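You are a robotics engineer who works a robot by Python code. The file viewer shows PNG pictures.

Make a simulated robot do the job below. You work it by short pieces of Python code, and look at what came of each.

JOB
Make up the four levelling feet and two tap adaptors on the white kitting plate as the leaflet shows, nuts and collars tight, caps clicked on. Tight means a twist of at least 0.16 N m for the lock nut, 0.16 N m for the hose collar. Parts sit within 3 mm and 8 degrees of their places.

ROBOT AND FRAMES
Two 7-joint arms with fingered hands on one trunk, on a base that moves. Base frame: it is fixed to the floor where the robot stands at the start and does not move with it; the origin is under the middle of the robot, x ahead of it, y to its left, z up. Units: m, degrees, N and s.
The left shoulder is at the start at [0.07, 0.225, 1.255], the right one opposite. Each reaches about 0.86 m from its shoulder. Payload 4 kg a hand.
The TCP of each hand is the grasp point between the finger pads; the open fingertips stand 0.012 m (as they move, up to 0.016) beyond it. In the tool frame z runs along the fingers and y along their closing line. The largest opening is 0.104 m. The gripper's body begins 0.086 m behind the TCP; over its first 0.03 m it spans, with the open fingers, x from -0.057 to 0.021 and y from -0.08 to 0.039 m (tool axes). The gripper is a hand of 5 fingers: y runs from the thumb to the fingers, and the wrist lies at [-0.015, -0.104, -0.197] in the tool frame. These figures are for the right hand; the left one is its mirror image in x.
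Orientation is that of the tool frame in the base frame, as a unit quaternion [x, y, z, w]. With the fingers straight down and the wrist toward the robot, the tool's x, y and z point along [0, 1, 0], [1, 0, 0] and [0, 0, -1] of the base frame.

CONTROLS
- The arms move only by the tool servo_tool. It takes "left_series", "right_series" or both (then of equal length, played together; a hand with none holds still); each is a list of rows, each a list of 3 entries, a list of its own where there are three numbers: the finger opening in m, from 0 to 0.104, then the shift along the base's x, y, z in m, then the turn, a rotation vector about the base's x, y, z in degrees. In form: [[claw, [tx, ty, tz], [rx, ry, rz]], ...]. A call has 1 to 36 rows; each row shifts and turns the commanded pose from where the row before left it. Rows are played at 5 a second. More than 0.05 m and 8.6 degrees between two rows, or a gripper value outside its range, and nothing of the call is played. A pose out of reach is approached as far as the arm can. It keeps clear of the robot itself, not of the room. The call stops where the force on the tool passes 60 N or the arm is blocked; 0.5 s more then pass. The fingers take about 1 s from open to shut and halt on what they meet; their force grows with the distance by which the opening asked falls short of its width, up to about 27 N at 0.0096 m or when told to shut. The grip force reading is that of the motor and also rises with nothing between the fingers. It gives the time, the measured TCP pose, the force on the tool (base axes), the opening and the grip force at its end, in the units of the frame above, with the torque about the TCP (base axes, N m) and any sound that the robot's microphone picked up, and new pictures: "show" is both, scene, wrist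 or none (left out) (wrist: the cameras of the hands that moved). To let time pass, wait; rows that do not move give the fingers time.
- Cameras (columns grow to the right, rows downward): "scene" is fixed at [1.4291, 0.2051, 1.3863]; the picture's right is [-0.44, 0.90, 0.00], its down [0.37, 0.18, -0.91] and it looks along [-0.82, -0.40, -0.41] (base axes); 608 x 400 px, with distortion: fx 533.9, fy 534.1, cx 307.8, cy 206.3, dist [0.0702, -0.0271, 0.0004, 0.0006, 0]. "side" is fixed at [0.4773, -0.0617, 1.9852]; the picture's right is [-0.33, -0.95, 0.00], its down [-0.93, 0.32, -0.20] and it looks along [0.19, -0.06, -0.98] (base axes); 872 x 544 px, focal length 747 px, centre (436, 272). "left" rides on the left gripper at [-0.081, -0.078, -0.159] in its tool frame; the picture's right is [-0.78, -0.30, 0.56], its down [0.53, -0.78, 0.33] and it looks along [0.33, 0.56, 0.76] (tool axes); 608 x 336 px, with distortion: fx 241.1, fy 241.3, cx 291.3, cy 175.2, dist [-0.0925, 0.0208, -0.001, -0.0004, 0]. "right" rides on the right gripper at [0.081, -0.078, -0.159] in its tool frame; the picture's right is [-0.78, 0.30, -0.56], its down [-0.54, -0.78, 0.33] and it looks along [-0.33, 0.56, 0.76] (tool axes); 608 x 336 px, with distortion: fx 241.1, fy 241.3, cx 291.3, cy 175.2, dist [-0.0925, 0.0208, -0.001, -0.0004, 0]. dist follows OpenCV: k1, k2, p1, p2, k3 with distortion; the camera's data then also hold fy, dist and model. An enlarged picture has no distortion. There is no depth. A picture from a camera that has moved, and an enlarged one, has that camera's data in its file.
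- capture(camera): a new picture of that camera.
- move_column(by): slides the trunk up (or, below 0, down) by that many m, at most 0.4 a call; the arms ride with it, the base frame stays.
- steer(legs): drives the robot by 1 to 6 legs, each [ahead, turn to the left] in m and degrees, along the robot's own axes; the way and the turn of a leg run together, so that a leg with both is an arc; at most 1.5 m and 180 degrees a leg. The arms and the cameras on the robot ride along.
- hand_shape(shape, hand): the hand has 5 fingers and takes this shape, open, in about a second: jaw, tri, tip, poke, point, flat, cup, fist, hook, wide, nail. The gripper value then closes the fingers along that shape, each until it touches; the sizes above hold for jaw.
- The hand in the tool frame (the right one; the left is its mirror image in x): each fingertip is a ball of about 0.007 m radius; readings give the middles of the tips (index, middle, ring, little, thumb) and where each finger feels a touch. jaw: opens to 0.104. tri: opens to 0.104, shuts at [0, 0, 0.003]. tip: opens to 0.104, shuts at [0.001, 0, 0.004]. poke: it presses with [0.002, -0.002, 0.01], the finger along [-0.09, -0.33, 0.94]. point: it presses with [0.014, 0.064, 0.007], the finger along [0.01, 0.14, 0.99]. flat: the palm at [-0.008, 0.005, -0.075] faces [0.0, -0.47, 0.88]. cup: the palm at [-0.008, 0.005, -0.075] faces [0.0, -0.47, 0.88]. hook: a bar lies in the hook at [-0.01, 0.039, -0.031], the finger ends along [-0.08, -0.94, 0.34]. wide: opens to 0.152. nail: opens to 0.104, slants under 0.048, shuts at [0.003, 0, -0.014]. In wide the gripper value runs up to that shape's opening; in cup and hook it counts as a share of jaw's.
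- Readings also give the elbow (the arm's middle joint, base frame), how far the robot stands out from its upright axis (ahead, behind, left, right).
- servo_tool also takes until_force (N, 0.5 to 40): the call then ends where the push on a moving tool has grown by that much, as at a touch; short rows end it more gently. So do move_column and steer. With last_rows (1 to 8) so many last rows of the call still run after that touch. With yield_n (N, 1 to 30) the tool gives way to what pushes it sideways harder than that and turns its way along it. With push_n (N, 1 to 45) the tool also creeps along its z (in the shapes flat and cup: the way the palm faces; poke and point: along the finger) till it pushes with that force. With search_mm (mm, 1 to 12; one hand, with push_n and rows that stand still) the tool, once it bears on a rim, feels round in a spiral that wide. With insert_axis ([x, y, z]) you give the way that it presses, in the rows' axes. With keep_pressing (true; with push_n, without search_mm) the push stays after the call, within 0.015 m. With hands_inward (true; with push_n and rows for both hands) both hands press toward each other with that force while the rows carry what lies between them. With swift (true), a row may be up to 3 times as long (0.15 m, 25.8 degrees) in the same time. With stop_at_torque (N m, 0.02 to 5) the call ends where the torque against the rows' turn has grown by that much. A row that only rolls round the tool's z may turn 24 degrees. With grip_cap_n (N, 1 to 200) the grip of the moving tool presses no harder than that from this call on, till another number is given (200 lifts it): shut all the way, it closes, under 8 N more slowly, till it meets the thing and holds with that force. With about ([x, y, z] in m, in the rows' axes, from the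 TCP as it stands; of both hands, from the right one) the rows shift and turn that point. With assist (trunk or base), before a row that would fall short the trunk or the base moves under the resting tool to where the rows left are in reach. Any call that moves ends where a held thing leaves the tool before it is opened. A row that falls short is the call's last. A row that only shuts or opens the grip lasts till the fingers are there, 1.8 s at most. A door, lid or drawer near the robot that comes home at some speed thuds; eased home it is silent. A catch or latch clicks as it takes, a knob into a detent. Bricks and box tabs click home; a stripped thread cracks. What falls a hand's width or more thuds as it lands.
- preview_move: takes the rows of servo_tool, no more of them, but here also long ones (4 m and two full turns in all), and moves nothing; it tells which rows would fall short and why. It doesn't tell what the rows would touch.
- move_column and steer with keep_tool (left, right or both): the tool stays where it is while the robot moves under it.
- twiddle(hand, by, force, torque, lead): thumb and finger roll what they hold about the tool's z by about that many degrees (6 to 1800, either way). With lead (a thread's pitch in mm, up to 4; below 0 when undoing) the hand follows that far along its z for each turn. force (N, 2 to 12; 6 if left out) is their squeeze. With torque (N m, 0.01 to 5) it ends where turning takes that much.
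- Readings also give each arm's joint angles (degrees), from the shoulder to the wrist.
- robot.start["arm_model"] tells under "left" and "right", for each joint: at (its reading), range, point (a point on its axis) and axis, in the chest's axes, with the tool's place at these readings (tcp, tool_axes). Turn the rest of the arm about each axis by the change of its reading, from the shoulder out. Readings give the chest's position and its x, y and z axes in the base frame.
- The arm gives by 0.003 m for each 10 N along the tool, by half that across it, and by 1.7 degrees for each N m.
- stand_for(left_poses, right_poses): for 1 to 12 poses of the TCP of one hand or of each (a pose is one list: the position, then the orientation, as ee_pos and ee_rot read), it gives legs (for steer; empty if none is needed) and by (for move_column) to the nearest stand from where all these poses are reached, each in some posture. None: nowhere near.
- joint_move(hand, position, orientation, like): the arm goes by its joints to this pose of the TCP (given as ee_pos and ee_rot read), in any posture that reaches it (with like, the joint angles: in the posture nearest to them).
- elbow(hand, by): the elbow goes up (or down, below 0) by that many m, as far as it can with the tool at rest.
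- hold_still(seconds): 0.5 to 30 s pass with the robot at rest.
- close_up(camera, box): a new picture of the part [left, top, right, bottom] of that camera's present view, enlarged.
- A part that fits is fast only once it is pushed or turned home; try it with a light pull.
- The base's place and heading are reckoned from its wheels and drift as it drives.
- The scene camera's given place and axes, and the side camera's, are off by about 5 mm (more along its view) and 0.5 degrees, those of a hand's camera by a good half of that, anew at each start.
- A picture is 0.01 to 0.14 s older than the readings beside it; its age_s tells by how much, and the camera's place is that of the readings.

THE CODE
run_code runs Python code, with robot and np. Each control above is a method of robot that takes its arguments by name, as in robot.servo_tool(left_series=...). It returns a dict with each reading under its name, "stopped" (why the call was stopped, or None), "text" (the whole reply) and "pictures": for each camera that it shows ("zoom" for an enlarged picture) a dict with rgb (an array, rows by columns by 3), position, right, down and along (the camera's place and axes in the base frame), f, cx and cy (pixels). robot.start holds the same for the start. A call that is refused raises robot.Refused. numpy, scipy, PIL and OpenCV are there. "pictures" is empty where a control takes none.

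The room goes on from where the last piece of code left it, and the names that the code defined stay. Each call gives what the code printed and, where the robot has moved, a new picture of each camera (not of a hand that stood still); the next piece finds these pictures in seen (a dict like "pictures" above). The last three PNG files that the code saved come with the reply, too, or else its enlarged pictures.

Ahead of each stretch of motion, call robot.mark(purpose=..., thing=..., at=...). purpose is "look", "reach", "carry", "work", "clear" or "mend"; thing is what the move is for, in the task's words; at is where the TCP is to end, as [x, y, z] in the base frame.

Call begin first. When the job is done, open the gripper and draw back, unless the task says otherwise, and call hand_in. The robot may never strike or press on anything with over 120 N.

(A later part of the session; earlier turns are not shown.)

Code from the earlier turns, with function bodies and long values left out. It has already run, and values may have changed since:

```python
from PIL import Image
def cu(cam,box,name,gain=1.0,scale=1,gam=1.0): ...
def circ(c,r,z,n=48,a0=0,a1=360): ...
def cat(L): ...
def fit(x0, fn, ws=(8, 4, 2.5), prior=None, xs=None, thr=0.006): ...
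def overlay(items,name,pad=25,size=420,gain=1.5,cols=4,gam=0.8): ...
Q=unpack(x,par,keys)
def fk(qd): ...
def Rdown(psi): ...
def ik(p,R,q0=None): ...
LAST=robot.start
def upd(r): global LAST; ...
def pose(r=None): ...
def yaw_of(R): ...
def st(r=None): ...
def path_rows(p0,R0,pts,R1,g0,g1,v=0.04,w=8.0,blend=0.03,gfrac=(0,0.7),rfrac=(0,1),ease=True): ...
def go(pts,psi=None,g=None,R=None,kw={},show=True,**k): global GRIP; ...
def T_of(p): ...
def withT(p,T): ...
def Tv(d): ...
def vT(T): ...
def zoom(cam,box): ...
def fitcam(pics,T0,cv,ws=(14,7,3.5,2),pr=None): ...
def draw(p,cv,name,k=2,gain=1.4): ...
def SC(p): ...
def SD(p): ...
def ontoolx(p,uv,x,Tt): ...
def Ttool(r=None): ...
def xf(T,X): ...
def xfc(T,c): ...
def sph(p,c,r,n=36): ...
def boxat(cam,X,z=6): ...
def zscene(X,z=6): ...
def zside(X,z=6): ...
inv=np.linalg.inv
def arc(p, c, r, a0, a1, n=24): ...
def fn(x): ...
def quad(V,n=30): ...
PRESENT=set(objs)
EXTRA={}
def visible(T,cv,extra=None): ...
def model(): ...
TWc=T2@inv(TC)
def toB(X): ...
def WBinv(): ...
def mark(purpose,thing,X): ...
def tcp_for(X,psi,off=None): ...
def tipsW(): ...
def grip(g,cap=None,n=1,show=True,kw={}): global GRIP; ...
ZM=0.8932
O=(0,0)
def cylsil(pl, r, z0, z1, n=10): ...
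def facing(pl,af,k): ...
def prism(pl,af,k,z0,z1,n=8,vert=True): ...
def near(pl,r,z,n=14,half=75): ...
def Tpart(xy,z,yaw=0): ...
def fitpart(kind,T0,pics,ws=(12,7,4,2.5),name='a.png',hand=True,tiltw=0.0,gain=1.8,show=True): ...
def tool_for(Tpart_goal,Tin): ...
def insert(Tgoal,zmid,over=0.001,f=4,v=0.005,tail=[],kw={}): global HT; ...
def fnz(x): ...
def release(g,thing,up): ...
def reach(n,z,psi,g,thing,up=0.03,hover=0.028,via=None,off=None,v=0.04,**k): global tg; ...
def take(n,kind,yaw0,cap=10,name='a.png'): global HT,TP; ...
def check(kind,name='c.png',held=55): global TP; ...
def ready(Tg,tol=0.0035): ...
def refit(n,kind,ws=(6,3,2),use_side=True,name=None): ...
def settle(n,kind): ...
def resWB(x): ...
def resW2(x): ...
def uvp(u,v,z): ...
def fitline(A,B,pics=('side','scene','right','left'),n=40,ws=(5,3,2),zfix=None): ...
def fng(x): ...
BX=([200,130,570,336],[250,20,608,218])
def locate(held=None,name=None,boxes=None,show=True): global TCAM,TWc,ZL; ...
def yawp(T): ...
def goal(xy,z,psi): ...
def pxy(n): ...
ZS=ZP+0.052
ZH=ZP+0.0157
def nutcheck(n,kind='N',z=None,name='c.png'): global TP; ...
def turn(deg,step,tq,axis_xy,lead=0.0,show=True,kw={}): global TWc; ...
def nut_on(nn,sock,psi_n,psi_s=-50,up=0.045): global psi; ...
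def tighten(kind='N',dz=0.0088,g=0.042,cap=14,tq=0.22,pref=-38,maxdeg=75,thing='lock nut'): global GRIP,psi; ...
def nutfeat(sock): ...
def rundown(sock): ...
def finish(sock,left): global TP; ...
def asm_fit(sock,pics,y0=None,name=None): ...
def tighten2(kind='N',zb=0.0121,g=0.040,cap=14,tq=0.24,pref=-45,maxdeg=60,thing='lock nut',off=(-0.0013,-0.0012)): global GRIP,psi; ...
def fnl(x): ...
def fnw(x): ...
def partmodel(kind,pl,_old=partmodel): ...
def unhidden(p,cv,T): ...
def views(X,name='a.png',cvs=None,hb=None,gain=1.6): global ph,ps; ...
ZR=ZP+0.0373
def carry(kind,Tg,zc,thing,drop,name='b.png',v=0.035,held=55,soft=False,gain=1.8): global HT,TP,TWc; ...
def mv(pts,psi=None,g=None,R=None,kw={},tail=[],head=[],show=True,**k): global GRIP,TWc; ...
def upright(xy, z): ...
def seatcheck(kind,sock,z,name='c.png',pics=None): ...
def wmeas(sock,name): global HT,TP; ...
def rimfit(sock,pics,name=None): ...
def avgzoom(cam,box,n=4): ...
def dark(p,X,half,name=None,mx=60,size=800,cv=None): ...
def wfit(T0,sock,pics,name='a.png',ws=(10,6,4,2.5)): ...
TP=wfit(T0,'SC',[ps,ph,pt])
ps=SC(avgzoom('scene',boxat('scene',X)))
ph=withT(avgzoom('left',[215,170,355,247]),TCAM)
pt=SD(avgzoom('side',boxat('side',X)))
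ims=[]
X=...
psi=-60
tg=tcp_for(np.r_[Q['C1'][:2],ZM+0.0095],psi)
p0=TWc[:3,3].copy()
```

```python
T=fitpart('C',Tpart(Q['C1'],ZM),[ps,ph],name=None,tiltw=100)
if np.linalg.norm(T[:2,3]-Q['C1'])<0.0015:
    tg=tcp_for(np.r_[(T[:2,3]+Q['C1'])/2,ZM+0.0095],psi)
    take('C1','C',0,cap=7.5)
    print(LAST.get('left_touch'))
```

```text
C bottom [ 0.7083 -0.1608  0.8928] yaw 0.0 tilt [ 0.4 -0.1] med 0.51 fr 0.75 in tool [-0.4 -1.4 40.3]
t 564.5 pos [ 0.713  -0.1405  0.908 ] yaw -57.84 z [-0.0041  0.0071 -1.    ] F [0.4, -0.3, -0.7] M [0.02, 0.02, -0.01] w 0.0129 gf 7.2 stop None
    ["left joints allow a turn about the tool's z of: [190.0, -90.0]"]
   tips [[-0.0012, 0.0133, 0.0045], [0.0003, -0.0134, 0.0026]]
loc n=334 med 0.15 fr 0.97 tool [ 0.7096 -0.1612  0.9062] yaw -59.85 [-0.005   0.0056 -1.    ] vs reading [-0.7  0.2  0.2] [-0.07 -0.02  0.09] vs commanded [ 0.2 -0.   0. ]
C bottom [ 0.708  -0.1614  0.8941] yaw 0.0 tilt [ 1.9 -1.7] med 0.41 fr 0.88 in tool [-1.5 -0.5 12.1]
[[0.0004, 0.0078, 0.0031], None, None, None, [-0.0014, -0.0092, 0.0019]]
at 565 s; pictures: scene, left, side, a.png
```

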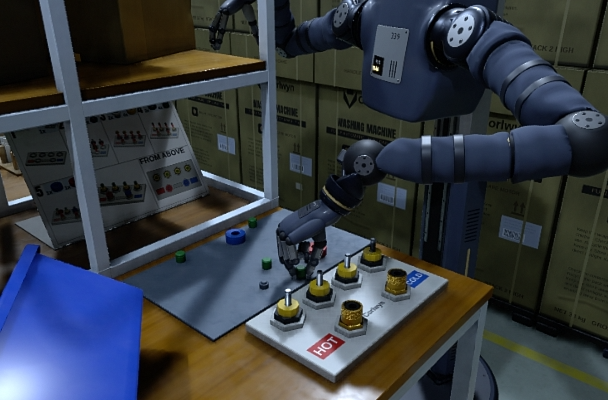

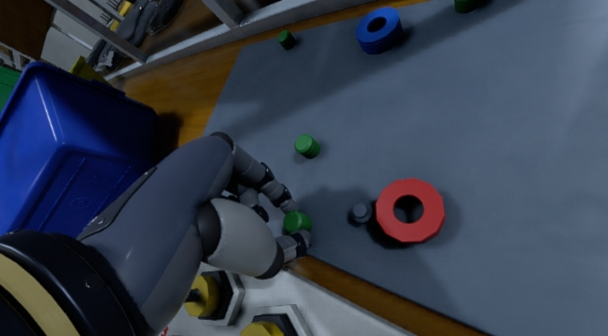

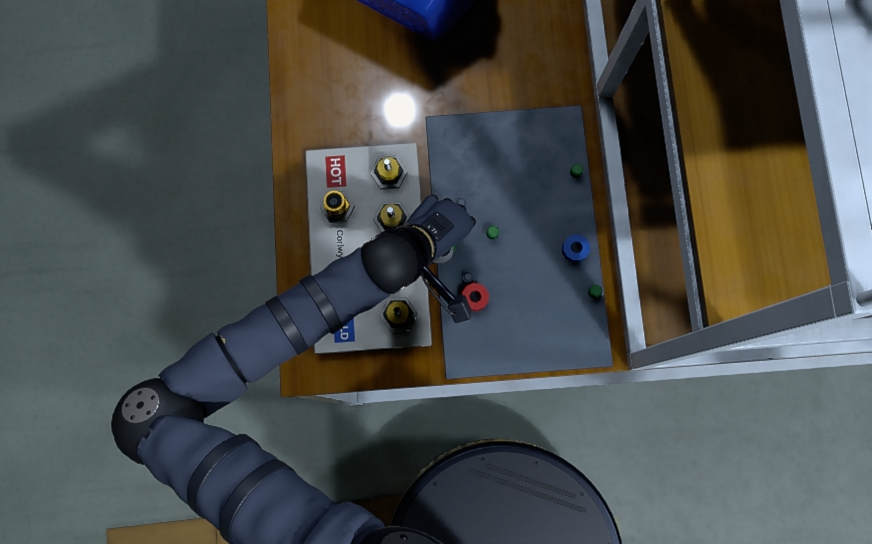

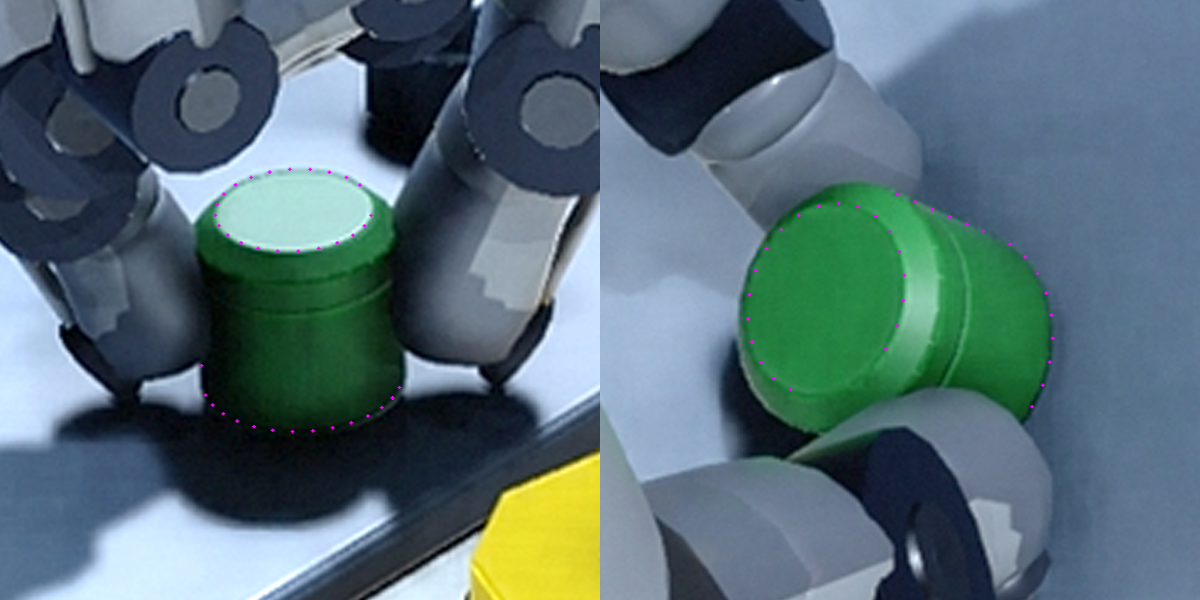

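```python
def studfit(sock,pics,name=None,zmax=ZS-0.003,top=False):
    xy=pxy(sock); loc=[]
    for p in pics:
        pl=p['position']-np.r_[xy,0]; L=[cylsil(pl,.0049,ZH+0.016,zmax,10)]
        if top: L.append(circ(O,.004,ZS,24))
        c=cat(L); cw=xfc(Tpart(xy,0),c); k=unhidden(p,cw,None)
        if not top:
            o=np.array(p['position'])
            for h in (0.002,0.008,0.015):
                cc=xf(TP,[0,0,h]); d=cw[0]-o; Ln=np.linalg.norm(d,axis=1); d=d/Ln[:,None]; a=d@(cc-o); k&=~((np.linalg.norm(cc-o-d*a[:,None],axis=1)<0.0095)&(a<Ln))
        loc.append((c[0][k],c[1][k]))
    fn=lambda d:[(p,xfc(Tpart(xy+d,0),c)) for p,c in zip(pics,loc) if len(c[0])]
    d,med,fr=fit(np.zeros(2),fn,ws=(8,5,3),xs=[1e-3]*2,prior=lambda d:d*300); print('stud shift mm',(d*1000).round(2),[len(c[0]) for c in loc],round(med,2),round(fr,2))
    if name: overlay(fn(d),name,size=600,pad=70,gain=1.8)
    return xy+d
sock='S3'
carry('C',upright(pxy(sock),ZS+0.006),0.972,'cap',0.018)
sxy=studfit(sock,[ps,ph],name='c.png')
```

```text
rows 6 t 566.2 pos [ 0.7076 -0.0535  0.9778] yaw -58.07 z [ 0.0289 -0.0209 -0.9994] F [0.4, 0.5, -0.3] M [-0.01, -0.03, 0.0] w 0.0129 gf 6.9 stop None
    ["left joints allow a turn about the tool's z of: [0.0, -140.0]"]
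loc n=531 med 0.19 fr 0.97 tool [ 0.7082 -0.0749  0.9757] yaw -60.08 [ 0.0247 -0.0242 -0.9994] vs reading [0.3 0.  0.3] [-0.04 -0.07 -0.04] vs commanded [0.2 0.7 0.2]
C bottom [ 0.7072 -0.0754  0.9638] yaw -0.2 tilt [-0.8 -0.3] med 0.30 fr 0.80 in tool [-1.2 -0.4 11.9]
   off mm [0.5 0.7 0.4] [[0.0002, 0.0086, 0.0029], None, None, None, [-0.001, -0.0088, 0.0015]]
stud shift mm [ 0.09 -0.08] [20, 17] 0.12 0.95
at 566 s; pictures: scene, left, side, b.png, c.png
```

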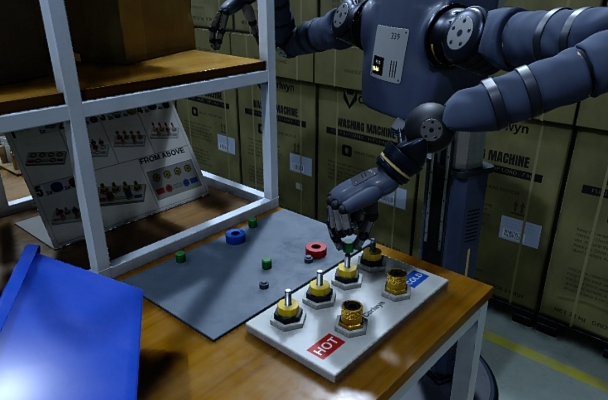

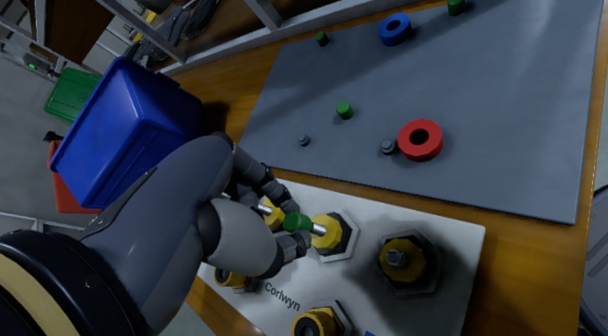

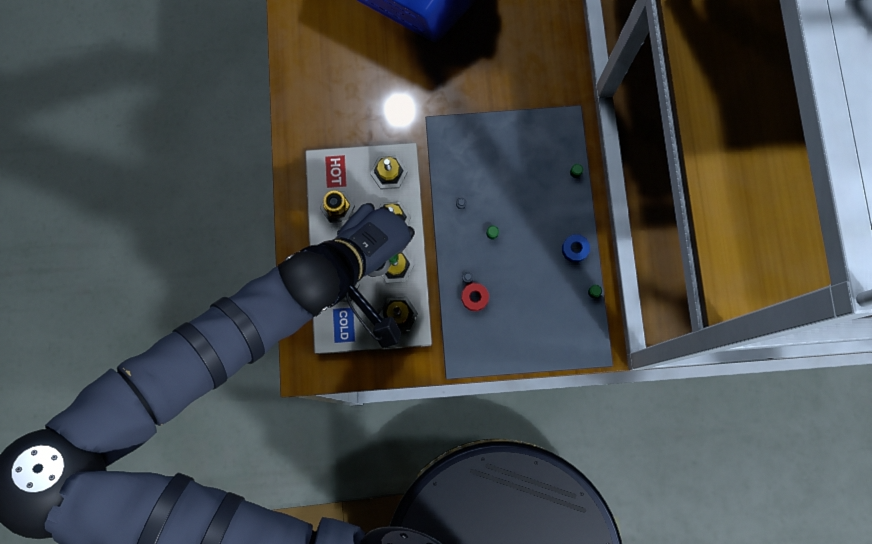

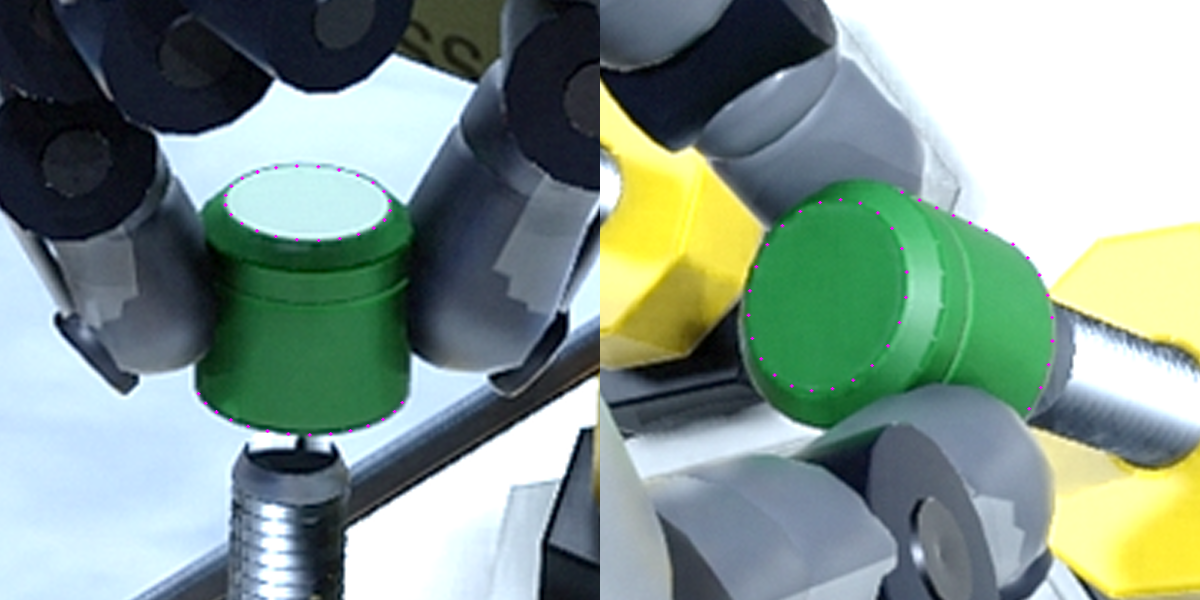

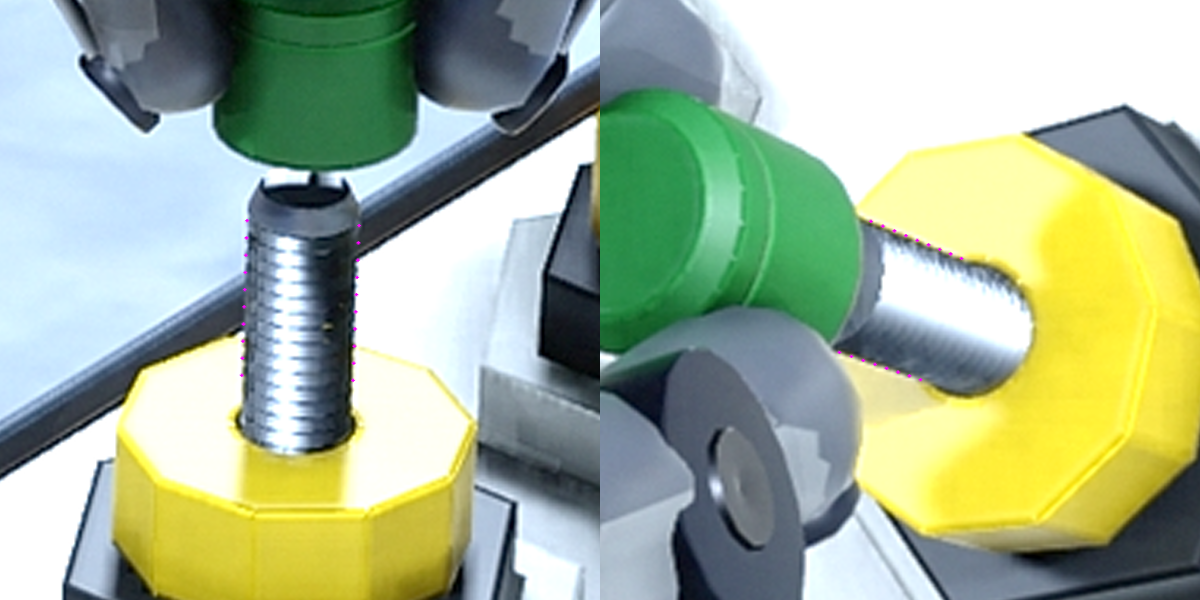

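```python
Tg=upright(sxy,ZS-0.012)
mark('work','cap',tool_for(Tg,inv(TWc)@TP)[:3,3])
r=insert(Tg,ZS+0.002,over=0.002,f=6,v=0.003)
print(r['text'])
check('C'); print('cap bottom below stud top mm',(ZS-TP[2,3])*1000,LAST.get('left_touch'))
```

```text
rows 7 t 568.1 pos [ 0.7078 -0.0556  0.9589] yaw -58.32 z [ 0.0219 -0.0333 -0.9992] F [-0.3, 1.0, 4.4] M [0.01, 0.0, 0.03] w 0.0128 gf 7.3 stop None
    ["left joints allow a turn about the tool's z of: [0.0, -140.0]"]
clock: 568.1
left_ee_pos: [0.7078, -0.0556, 0.9589]
left_ee_rot: [0.962, 0.273, 0.006, 0.019]
left_ft_force: [-0.3, 1.0, 4.4]
left_moment: [0.01, 0.0, 0.03]
left_grip_width: 0.0128
left_finger_force: 7.3
left_shape: tip
left_fingertips: [[-0.0012, 0.0133, 0.0045], [0.0084, -0.0025, -0.0582], [0.0246, -0.0033, -0.0652], [0.0369, -0.0057, -0.0701], [0.0003, -0.0134, 0.0026]]
left_touch: [[0.0006, 0.0076, 0.0039], -, -, -, [-0.0013, -0.0092, 0.0013]]
left_joint angles: [19.7, 96.2, -43.9, 122.0, 69.8, -27.3, 16.9]
left_elbow: [0.5191, 0.3086, 1.2775]
right_ee_pos: [0.2136, -0.5983, 1.2018]
right_ee_rot: [0.898, 0.439, 0.003, -0.019]
right_ft_force: [-1.1, 0.8, 0.0]
right_moment: [-0.01, 0.01, -0.01]
right_grip_width: 0.1037
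right_finger_force: 0.1
right_shape: jaw
right_fingertips: [[0.0065, 0.0582, 0.003], [-0.0112, 0.0592, 0.0028], [-0.0283, 0.0596, -0.0002], [-0.0429, 0.0571, -0.0191], [0.0, -0.0588, 0.0031]]
right_joint angles: [23.0, 72.0, 26.4, 136.5, -93.4, 111.5, -138.2]
right_elbow: [-0.0887, -0.601, 1.1736]
left joints allow a turn about the tool's z of: [0.0, -140.0]
trunk travel left (down, up): [-0.75, 0.19]
robot x, y, heading: [0.1318, -0.0919, -35.8]
stands out: [0.49, 0.269, 0.622, 0.62]
chest position: [0.1432, -0.1046, 1.2568]
chest axes: [[0.8075, -0.5897, -0.0133], [0.5898, 0.8075, 0.0009], [0.0102, -0.0086, 0.9999]]
loc n=483 med 0.23 fr 0.95 tool [ 0.7083 -0.0764  0.9572] yaw -60.12 [ 0.0181 -0.0357 -0.9992] vs reading [-0.6 -0.2  1. ] [ 0.06 -0.17 -0.04] vs commanded [ 0.5 -0.6 -0.3]
C bottom [ 0.7069 -0.0767  0.9463] yaw -0.3 tilt [ 0.2 -0.2] med 0.46 fr 0.72 in tool [-1.3 -0.8 10.9]
cap bottom below stud top mm 11.10335464286094 [[0.0006, 0.0076, 0.0039], None, None, None, [-0.0013, -0.0092, 0.0013]]
at 568 s; pictures: scene, left, side, c.png
```

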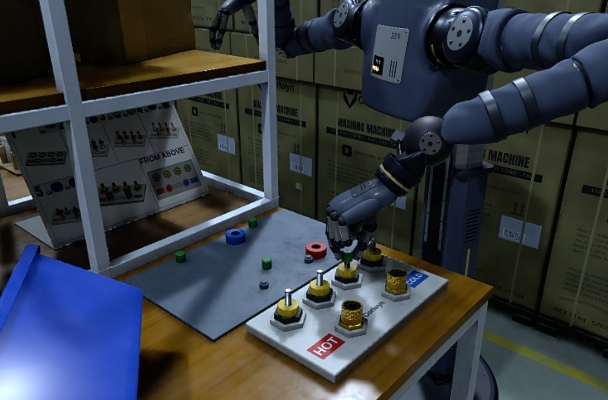

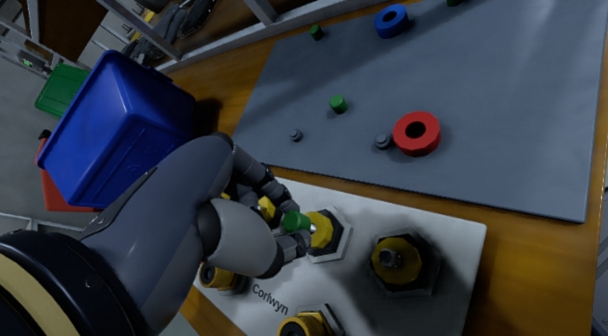

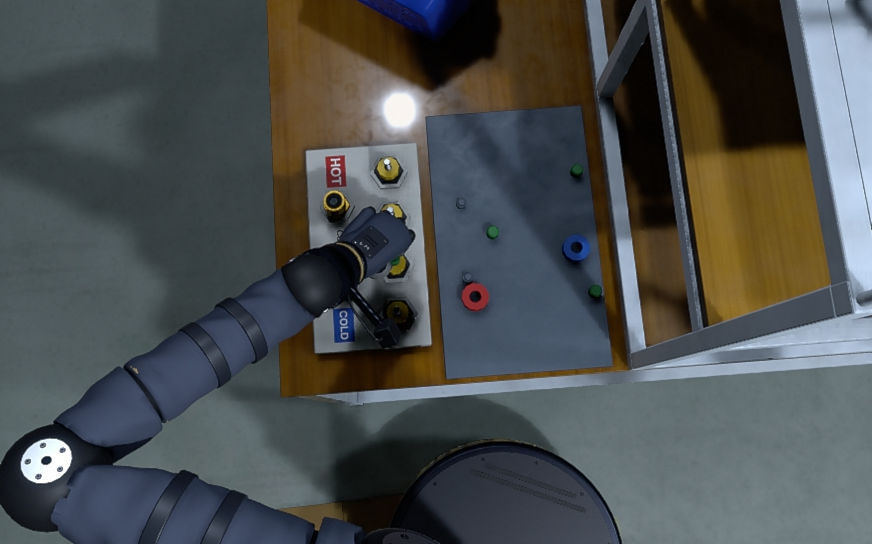

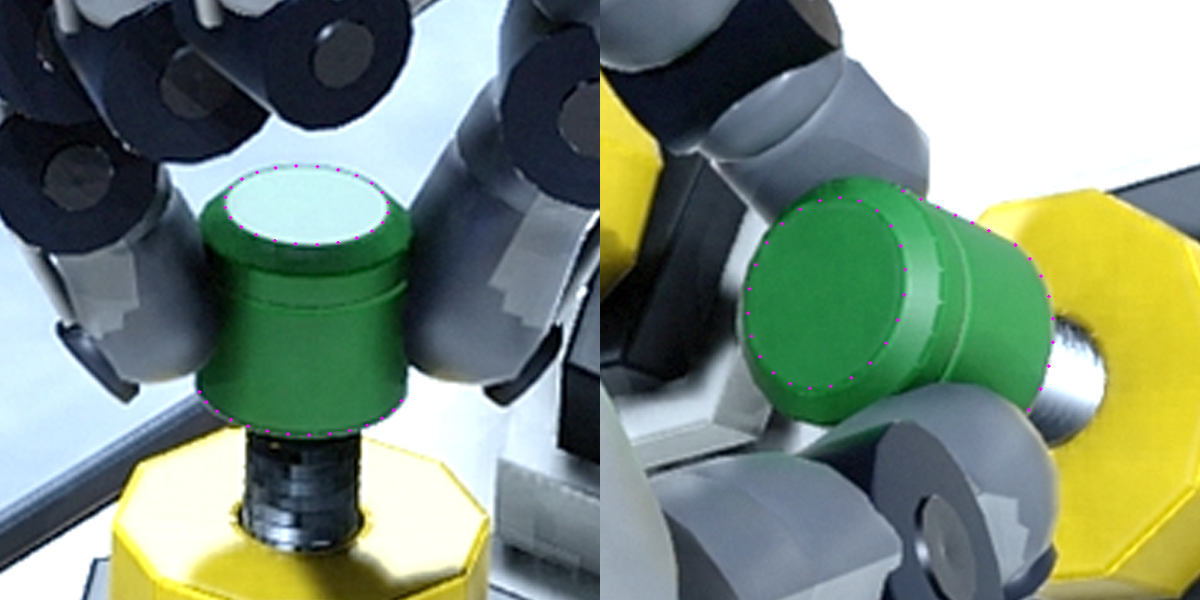

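```python
t=TWc[:3,3]-[0,0,0.004]
mark('work','cap',t)
r=mv([t],v=0.001,ease=False,kw=dict(until_force=10,grip_cap_n=12))
check('C'); print('cap bottom below stud top mm',(ZS-TP[2,3])*1000,LAST.get('left_touch'))
```

```text
rows 5 t 569.6 pos [ 0.7074 -0.0573  0.9568] yaw -58.32 z [ 0.0249 -0.0366 -0.999 ] F [-1.7, -0.2, 9.2] M [0.0, 0.02, 0.01] w 0.0136 gf 12.1 stop None
    ["left joints allow a turn about the tool's z of: [0.0, -140.0]", 'heard: snap']
loc n=478 med 0.17 fr 0.96 tool [ 0.7081 -0.0761  0.955 ] yaw -60.14 [ 0.0199 -0.0378 -0.9991] vs reading [ 1.6 -0.2 -0.1] [ 0.03 -0.1  -0.03] vs commanded [ 0.8  1.3 -0.5]
C bottom [ 0.7065 -0.0765  0.9451] yaw -0.3 tilt [0.3 0.1] med 0.42 fr 0.78 in tool [-1.6 -1.   9.8]
cap bottom below stud top mm 12.256031151412605 [[-0.0005, 0.008, 0.0036], None, None, None, [-0.0015, -0.009, 0.0035]]
at 570 s; pictures: scene, side, c.png
```

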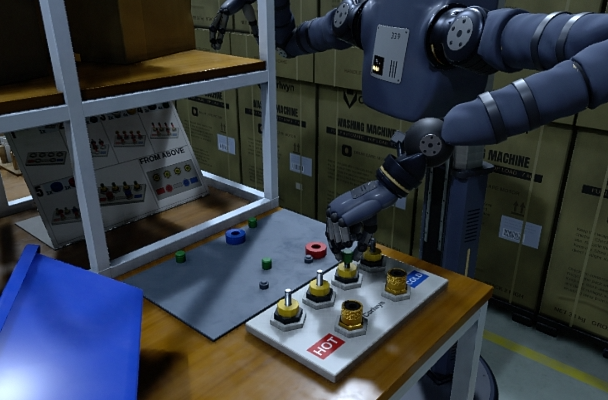

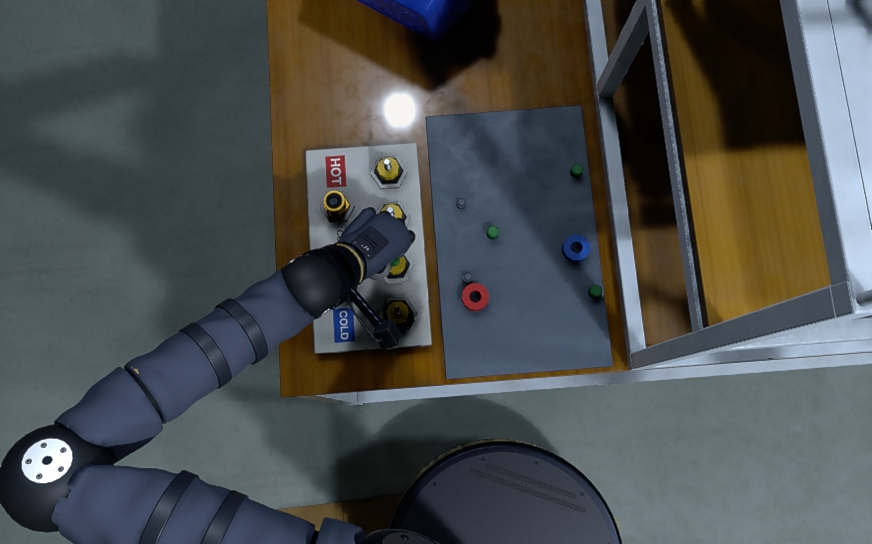

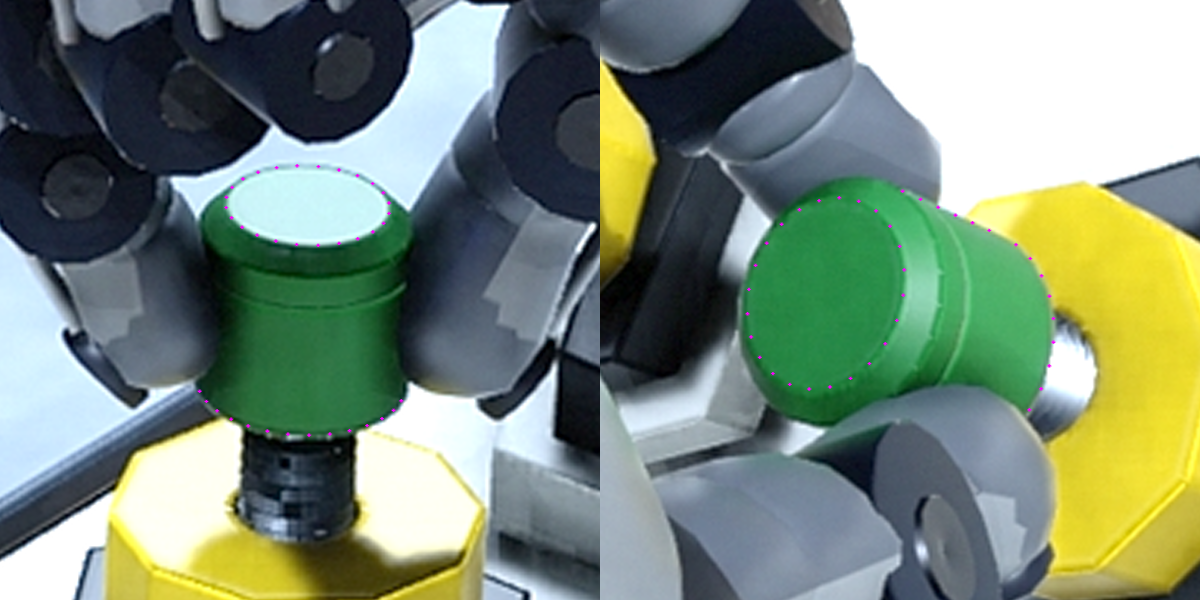

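```python
def footz(sock,pics,name=None):
    # height of nut and foot, for the pull check
    xy=pxy(sock); best=None
    for z0 in (0,0.0015,0.003):
      for y in np.arange(0,36,9):
        T0=Tpart(xy,ZH+0.0003+z0,y); loc=[]
        for p in pics:
            c=prism(xf(inv(T0),p['position']),.0306,10,0,.0119,5,False); k=unhidden(p,xfc(T0,c),None); loc.append((c[0][k],c[1][k]))
        fn=lambda d:[(p,xfc(T0@Tv(np.r_[d[:3],0,0,d[3]]),c)) for p,c in zip(pics,loc)]
        d,med,fr=fit(np.zeros(4),fn,ws=(7,4,2.5),xs=[1e-3]*3+[0.02],prior=lambda d:d[:2]*300)
        if best is None or fr-med>best[0]: best=(fr-med,T0@Tv(np.r_[d[:3],0,0,d[3]]),fn(d),med,fr)
    T=best[1]; print('nut bottom over ZH mm %.2f'%((T[2,3]-ZH)*1e3),'xy',((T[:2,3]-xy)*1e3).round(1),'med %.2f fr %.2f'%best[3:])
    if name: overlay(best[2],name,size=600,pad=70,gain=1.6)
    return T
Tn_=footz(sock,[ps,ph])
t=TWc[:3,3]+[0,0,0.0065]
mark('work','cap',t)
r=mv([t],v=0.003,ease=False)
check('C',name=None); print('cap bottom below stud top mm',(ZS-TP[2,3])*1000)
Tn_=footz(sock,[ps,ph],name='c.png')
```

```text
nut bottom over ZH mm 0.34 xy [-0.1 -0.2] med 0.43 fr 0.89
rows 3 t 570.6 pos [ 0.7088 -0.0563  0.9582] yaw -58.20 z [ 0.0195 -0.0319 -0.9993] F [0.9, 0.6, -0.9] M [0.03, 0.02, 0.03] w 0.0134 gf 12.2 stop None
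    ["left joints allow a turn about the tool's z of: [0.0, -140.0]"]
loc n=483 med 0.17 fr 0.95 tool [ 0.7083 -0.0764  0.9577] yaw -60.12 [ 0.0166 -0.0342 -0.9993] vs reading [0.2 0.  0.4] [-0.02 -0.13  0.01] vs commanded [ 0.2 -0.2 -3.7]
C bottom [ 0.7065 -0.0768  0.9466] yaw -0.3 tilt [ 0.6 -0.6] med 0.51 fr 0.72 in tool [-1.8 -1.  11.1]
cap bottom below stud top mm 10.813042951141716
nut bottom over ZH mm 1.68 xy [-0.4 -0.2] med 0.36 fr 0.85
at 571 s; pictures: scene, side, c.png
```

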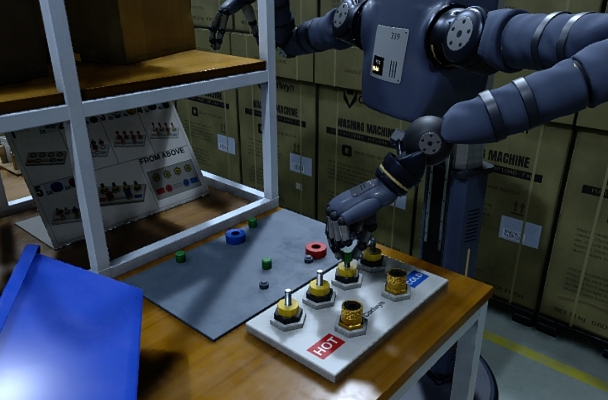

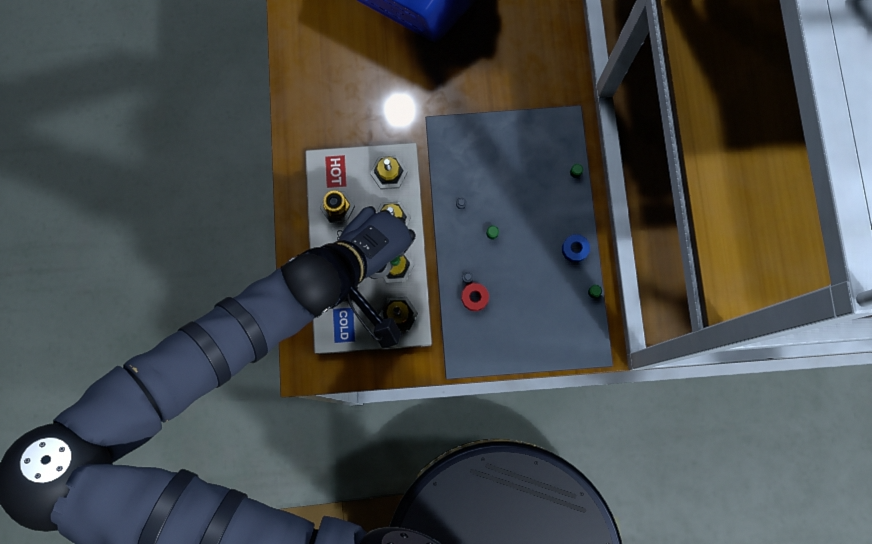

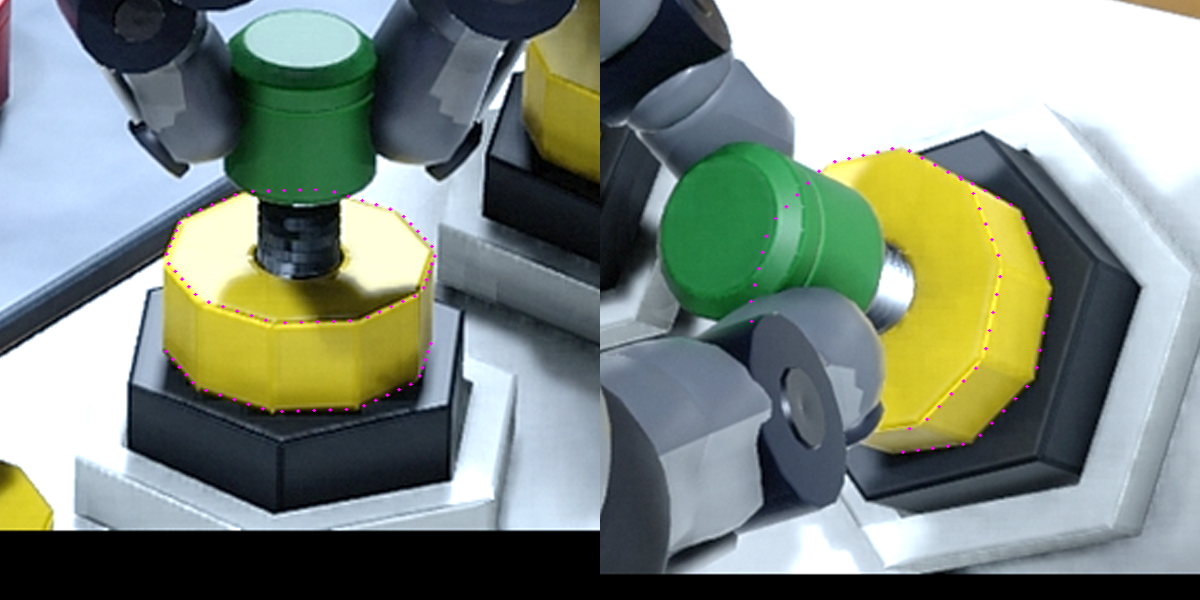

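```python
def setdown_release(thing,dz,g=0.036):
    t=TWc[:3,3]-[0,0,dz]
    mark('clear',thing,t+[0,0,0.03])
    mv([t],v=0.003,ease=False,show=False,tail=[[g,[0,0,0],[0,0,0]]])
def getcap(n,ps_,via=None,up=0.028):
    global psi,tg
    psi=ps_
    reach(n,ZM+0.0095,psi,0.036,'cap',up=up,via=via)
    views(np.r_[Q[n],ZM+0.02],name=None)
    T=fitpart('C',Tpart(Q[n],ZM),[ps,ph],name='b.png',tiltw=100)
    if np.linalg.norm(T[:2,3]-Q[n])<0.0018:
        tg=tcp_for(np.r_[(T[:2,3]+Q[n])/2,ZM+0.0095],psi)
        take(n,'C',0,cap=7.5); print(LAST.get('left_touch')); return True
    return False
setdown_release('cap',0.0016)
getcap('C2',-60,via=0.975)
```

```text
rows 7 t 574.2 pos [ 0.7153 -0.2091  0.9357] yaw -57.84 z [ 0.0027  0.005  -1.    ] F [0.7, 0.9, -0.5] M [-0.06, -0.02, -0.01] w 0.0355 gf 0.1 stop None
    ["left joints allow a turn about the tool's z of: [180.0, -80.0]"]
loc n=292 med 0.14 fr 0.92 tool [ 0.71   -0.2301  0.9343] yaw -59.84 [-0.0001  0.004  -1.    ] vs reading [-0.5  0.3 -0.1] [ 0.04 -0.03  0.07] vs commanded [0.4 0.2 0.1]
C bottom [ 0.7085 -0.23    0.893 ] yaw 0.0 tilt [ 0.4 -0.2] med 0.37 fr 0.74 in tool [-1.4 -0.7 41.3]
t 576.8 pos [ 0.7141 -0.2109  0.9094] yaw -57.95 z [ 0.0025 -0.0014 -1.    ] F [-0.6, 0.1, 0.4] M [0.04, 0.0, -0.04] w 0.0136 gf 7.3 stop None
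    ["left joints allow a turn about the tool's z of: [180.0, -150.0]"]
   tips [[-0.0009, 0.0111, 0.0035], [0.0003, -0.0165, 0.0036]]
loc n=243 med 0.11 fr 0.96 tool [ 0.7096 -0.2304  0.9068] yaw -59.89 [ 0.002  -0.0012 -1.    ] vs reading [-0.5 -0.1 -0.1] [ 0.04 -0.03  0.05] vs commanded [ 0.1 -0.1  0.6]
C bottom [ 0.7078 -0.2297  0.8945] yaw 0.0 tilt [ 1.7 -0.1] med 0.45 fr 0.82 in tool [-1.2 -1.6 12.3]
[[-0.0009, 0.0076, 0.0024], None, None, None, [0.0003, -0.0102, 0.0018]]
at 577 s; pictures: scene, left, side, b.png, a.png
```

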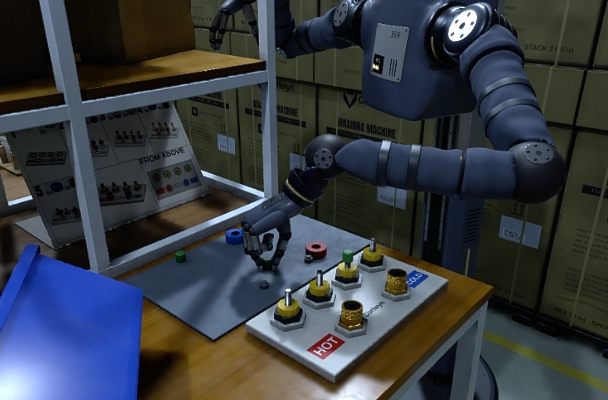

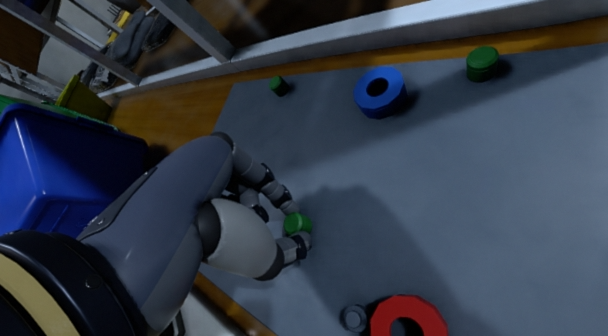

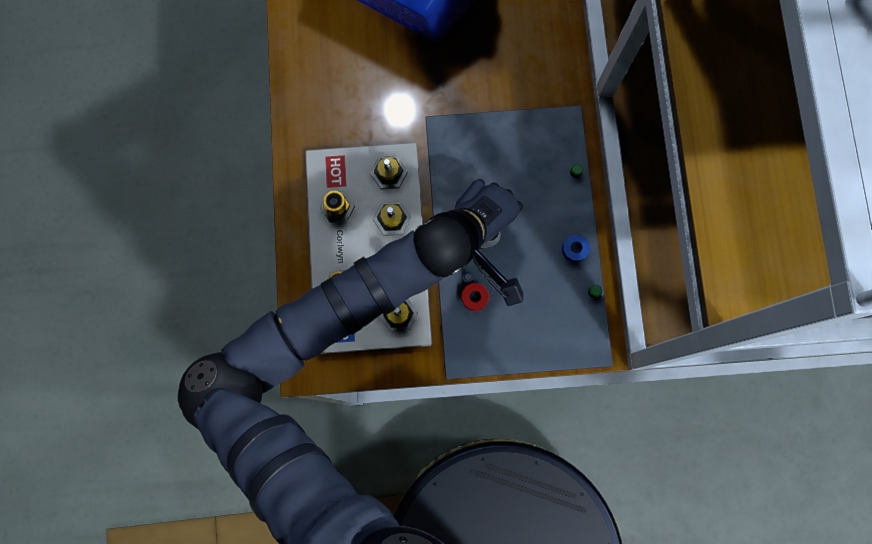

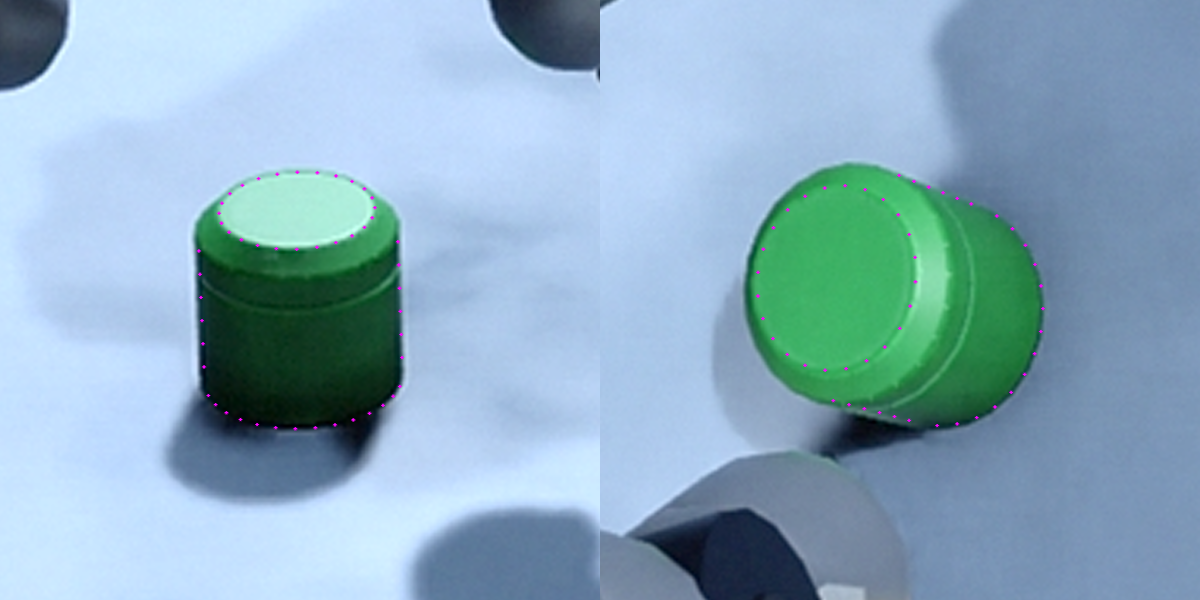

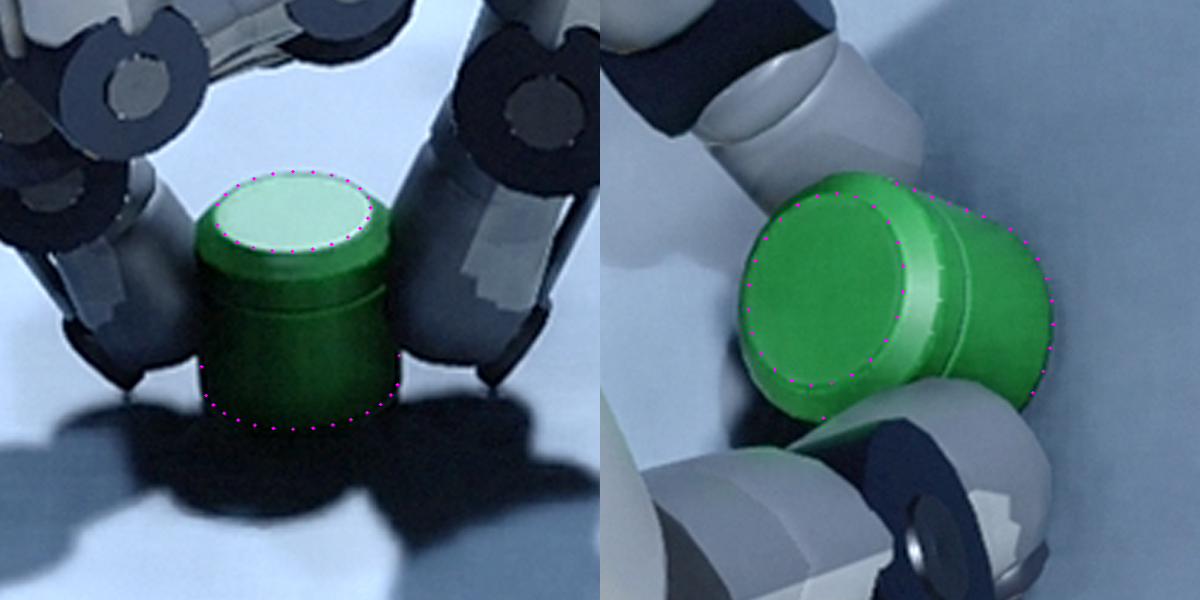

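```python
def capon(sock,zc=0.972):
    global sxy
    carry('C',upright(pxy(sock),ZS+0.006),zc,'cap',0.018)
    sxy=studfit(sock,[ps,ph],name=None)
    Tg=upright(sxy,ZS-0.012)
    if not (ready(Tg) and np.linalg.norm(sxy-pxy(sock))<0.002): print('NOT READY'); return False
    mark('work','cap',tool_for(Tg,inv(TWc)@TP)[:3,3])
    r=insert(Tg,ZS+0.002,over=0.0005,f=5,v=0.003)
    check('C',name=None); dep=(ZS-TP[2,3])*1000; print('cap on by mm %.1f'%dep)
    if dep<9: return False
    r=mv([TWc[:3,3]-[0,0,0.0055]],v=0.0014,ease=False,kw=dict(until_force=11,grip_cap_n=12))
    check('C'); print('cap on by mm %.1f'%((ZS-TP[2,3])*1000),LAST.get('left_touch'))
    return 'snap' in r['text']
def pull(sock,up=0.0065):
    z0=TP[2,3]; a=footz(sock,[ps,ph])
    t=TWc[:3,3]+[0,0,up]; mark('work','cap',t)
    mv([t],v=0.003,ease=False)
    check('C',name=None); b=footz(sock,[ps,ph],name='c.png')
    print('cap rose %.2f foot rose %.2f'%((TP[2,3]-z0)*1e3,(b[2,3]-a[2,3])*1e3)); return b[2,3]-a[2,3]
sock='S2'
if capon(sock): rose=pull(sock)
```

```text
rows 8 t 579.0 pos [ 0.7778 -0.074   0.9778] yaw -57.97 z [ 0.033   0.0011 -0.9995] F [0.1, 0.2, -0.4] M [0.03, 0.0, 0.01] w 0.0136 gf 7.6 stop None
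    ["left joints allow a turn about the tool's z of: [170.0, -160.0]"]
loc n=471 med 0.19 fr 0.97 tool [ 0.778  -0.0952  0.976 ] yaw -59.81 [ 0.0315  0.001  -0.9995] vs reading [ 1.   0.5 -0.7] [0.12 0.   0.03] vs commanded [-0.   0.2  0.2]
C bottom [ 0.776  -0.0949  0.9635] yaw 0.1 tilt [-0.4 -0.4] med 0.32 fr 0.84 in tool [-1.9 -1.4 12.4]
   off mm [-0.5 -0.2  0.1] [[-0.0017, 0.0067, 0.0032], None, None, None, [-0.0007, -0.009, 0.0022]]
stud shift mm [-0.52  0.41] [20, 13] 0.16 0.97
rows 7 t 580.8 pos [ 0.7771 -0.0723  0.9602] yaw -58.08 z [ 0.0305 -0.0121 -0.9995] F [0.3, -0.2, 2.5] M [-0.03, 0.02, -0.01] w 0.0136 gf 7.2 stop None
    ["left joints allow a turn about the tool's z of: [170.0, -160.0]"]
loc n=446 med 0.15 fr 0.98 tool [ 0.7778 -0.0951  0.9584] yaw -59.89 [ 0.0269 -0.0097 -0.9996] vs reading [ 0.3  0.2 -0.1] [0.15 0.07 0.03] vs commanded [ 1.3 -0.5 -0.4]
C bottom [ 0.7757 -0.0949  0.9464] yaw 0.0 tilt [ 0.1 -0.4] med 0.50 fr 0.72 in tool [-1.9 -1.5 11.9]
cap on by mm 11.0
rows 4 t 581.8 pos [ 0.7775 -0.0718  0.9593] yaw -57.97 z [ 0.033  -0.0134 -0.9994] F [-0.8, 0.1, 8.3] M [0.03, 0.05, 0.01] w 0.0129 gf 12.1 stop None
    ["left joints allow a turn about the tool's z of: [170.0, -160.0]"]
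loc n=446 med 0.22 fr 0.97 tool [ 0.7777 -0.0953  0.9568] yaw -59.87 [ 0.0304 -0.0116 -0.9995] vs reading [0.7 0.6 0.6] [0.17 0.04 0.04] vs commanded [ 0.8 -1.2 -1.1]
C bottom [ 0.7759 -0.095   0.9461] yaw 0.0 tilt [1.2 0.5] med 0.43 fr 0.74 in tool [-1.6 -1.5 10.6]
cap on by mm 11.3 [[-0.0009, 0.0074, 0.0033], None, None, None, [-0.0003, -0.0104, 0.0016]]
at 582 s; pictures: scene, left, side, b.png, c.png
```

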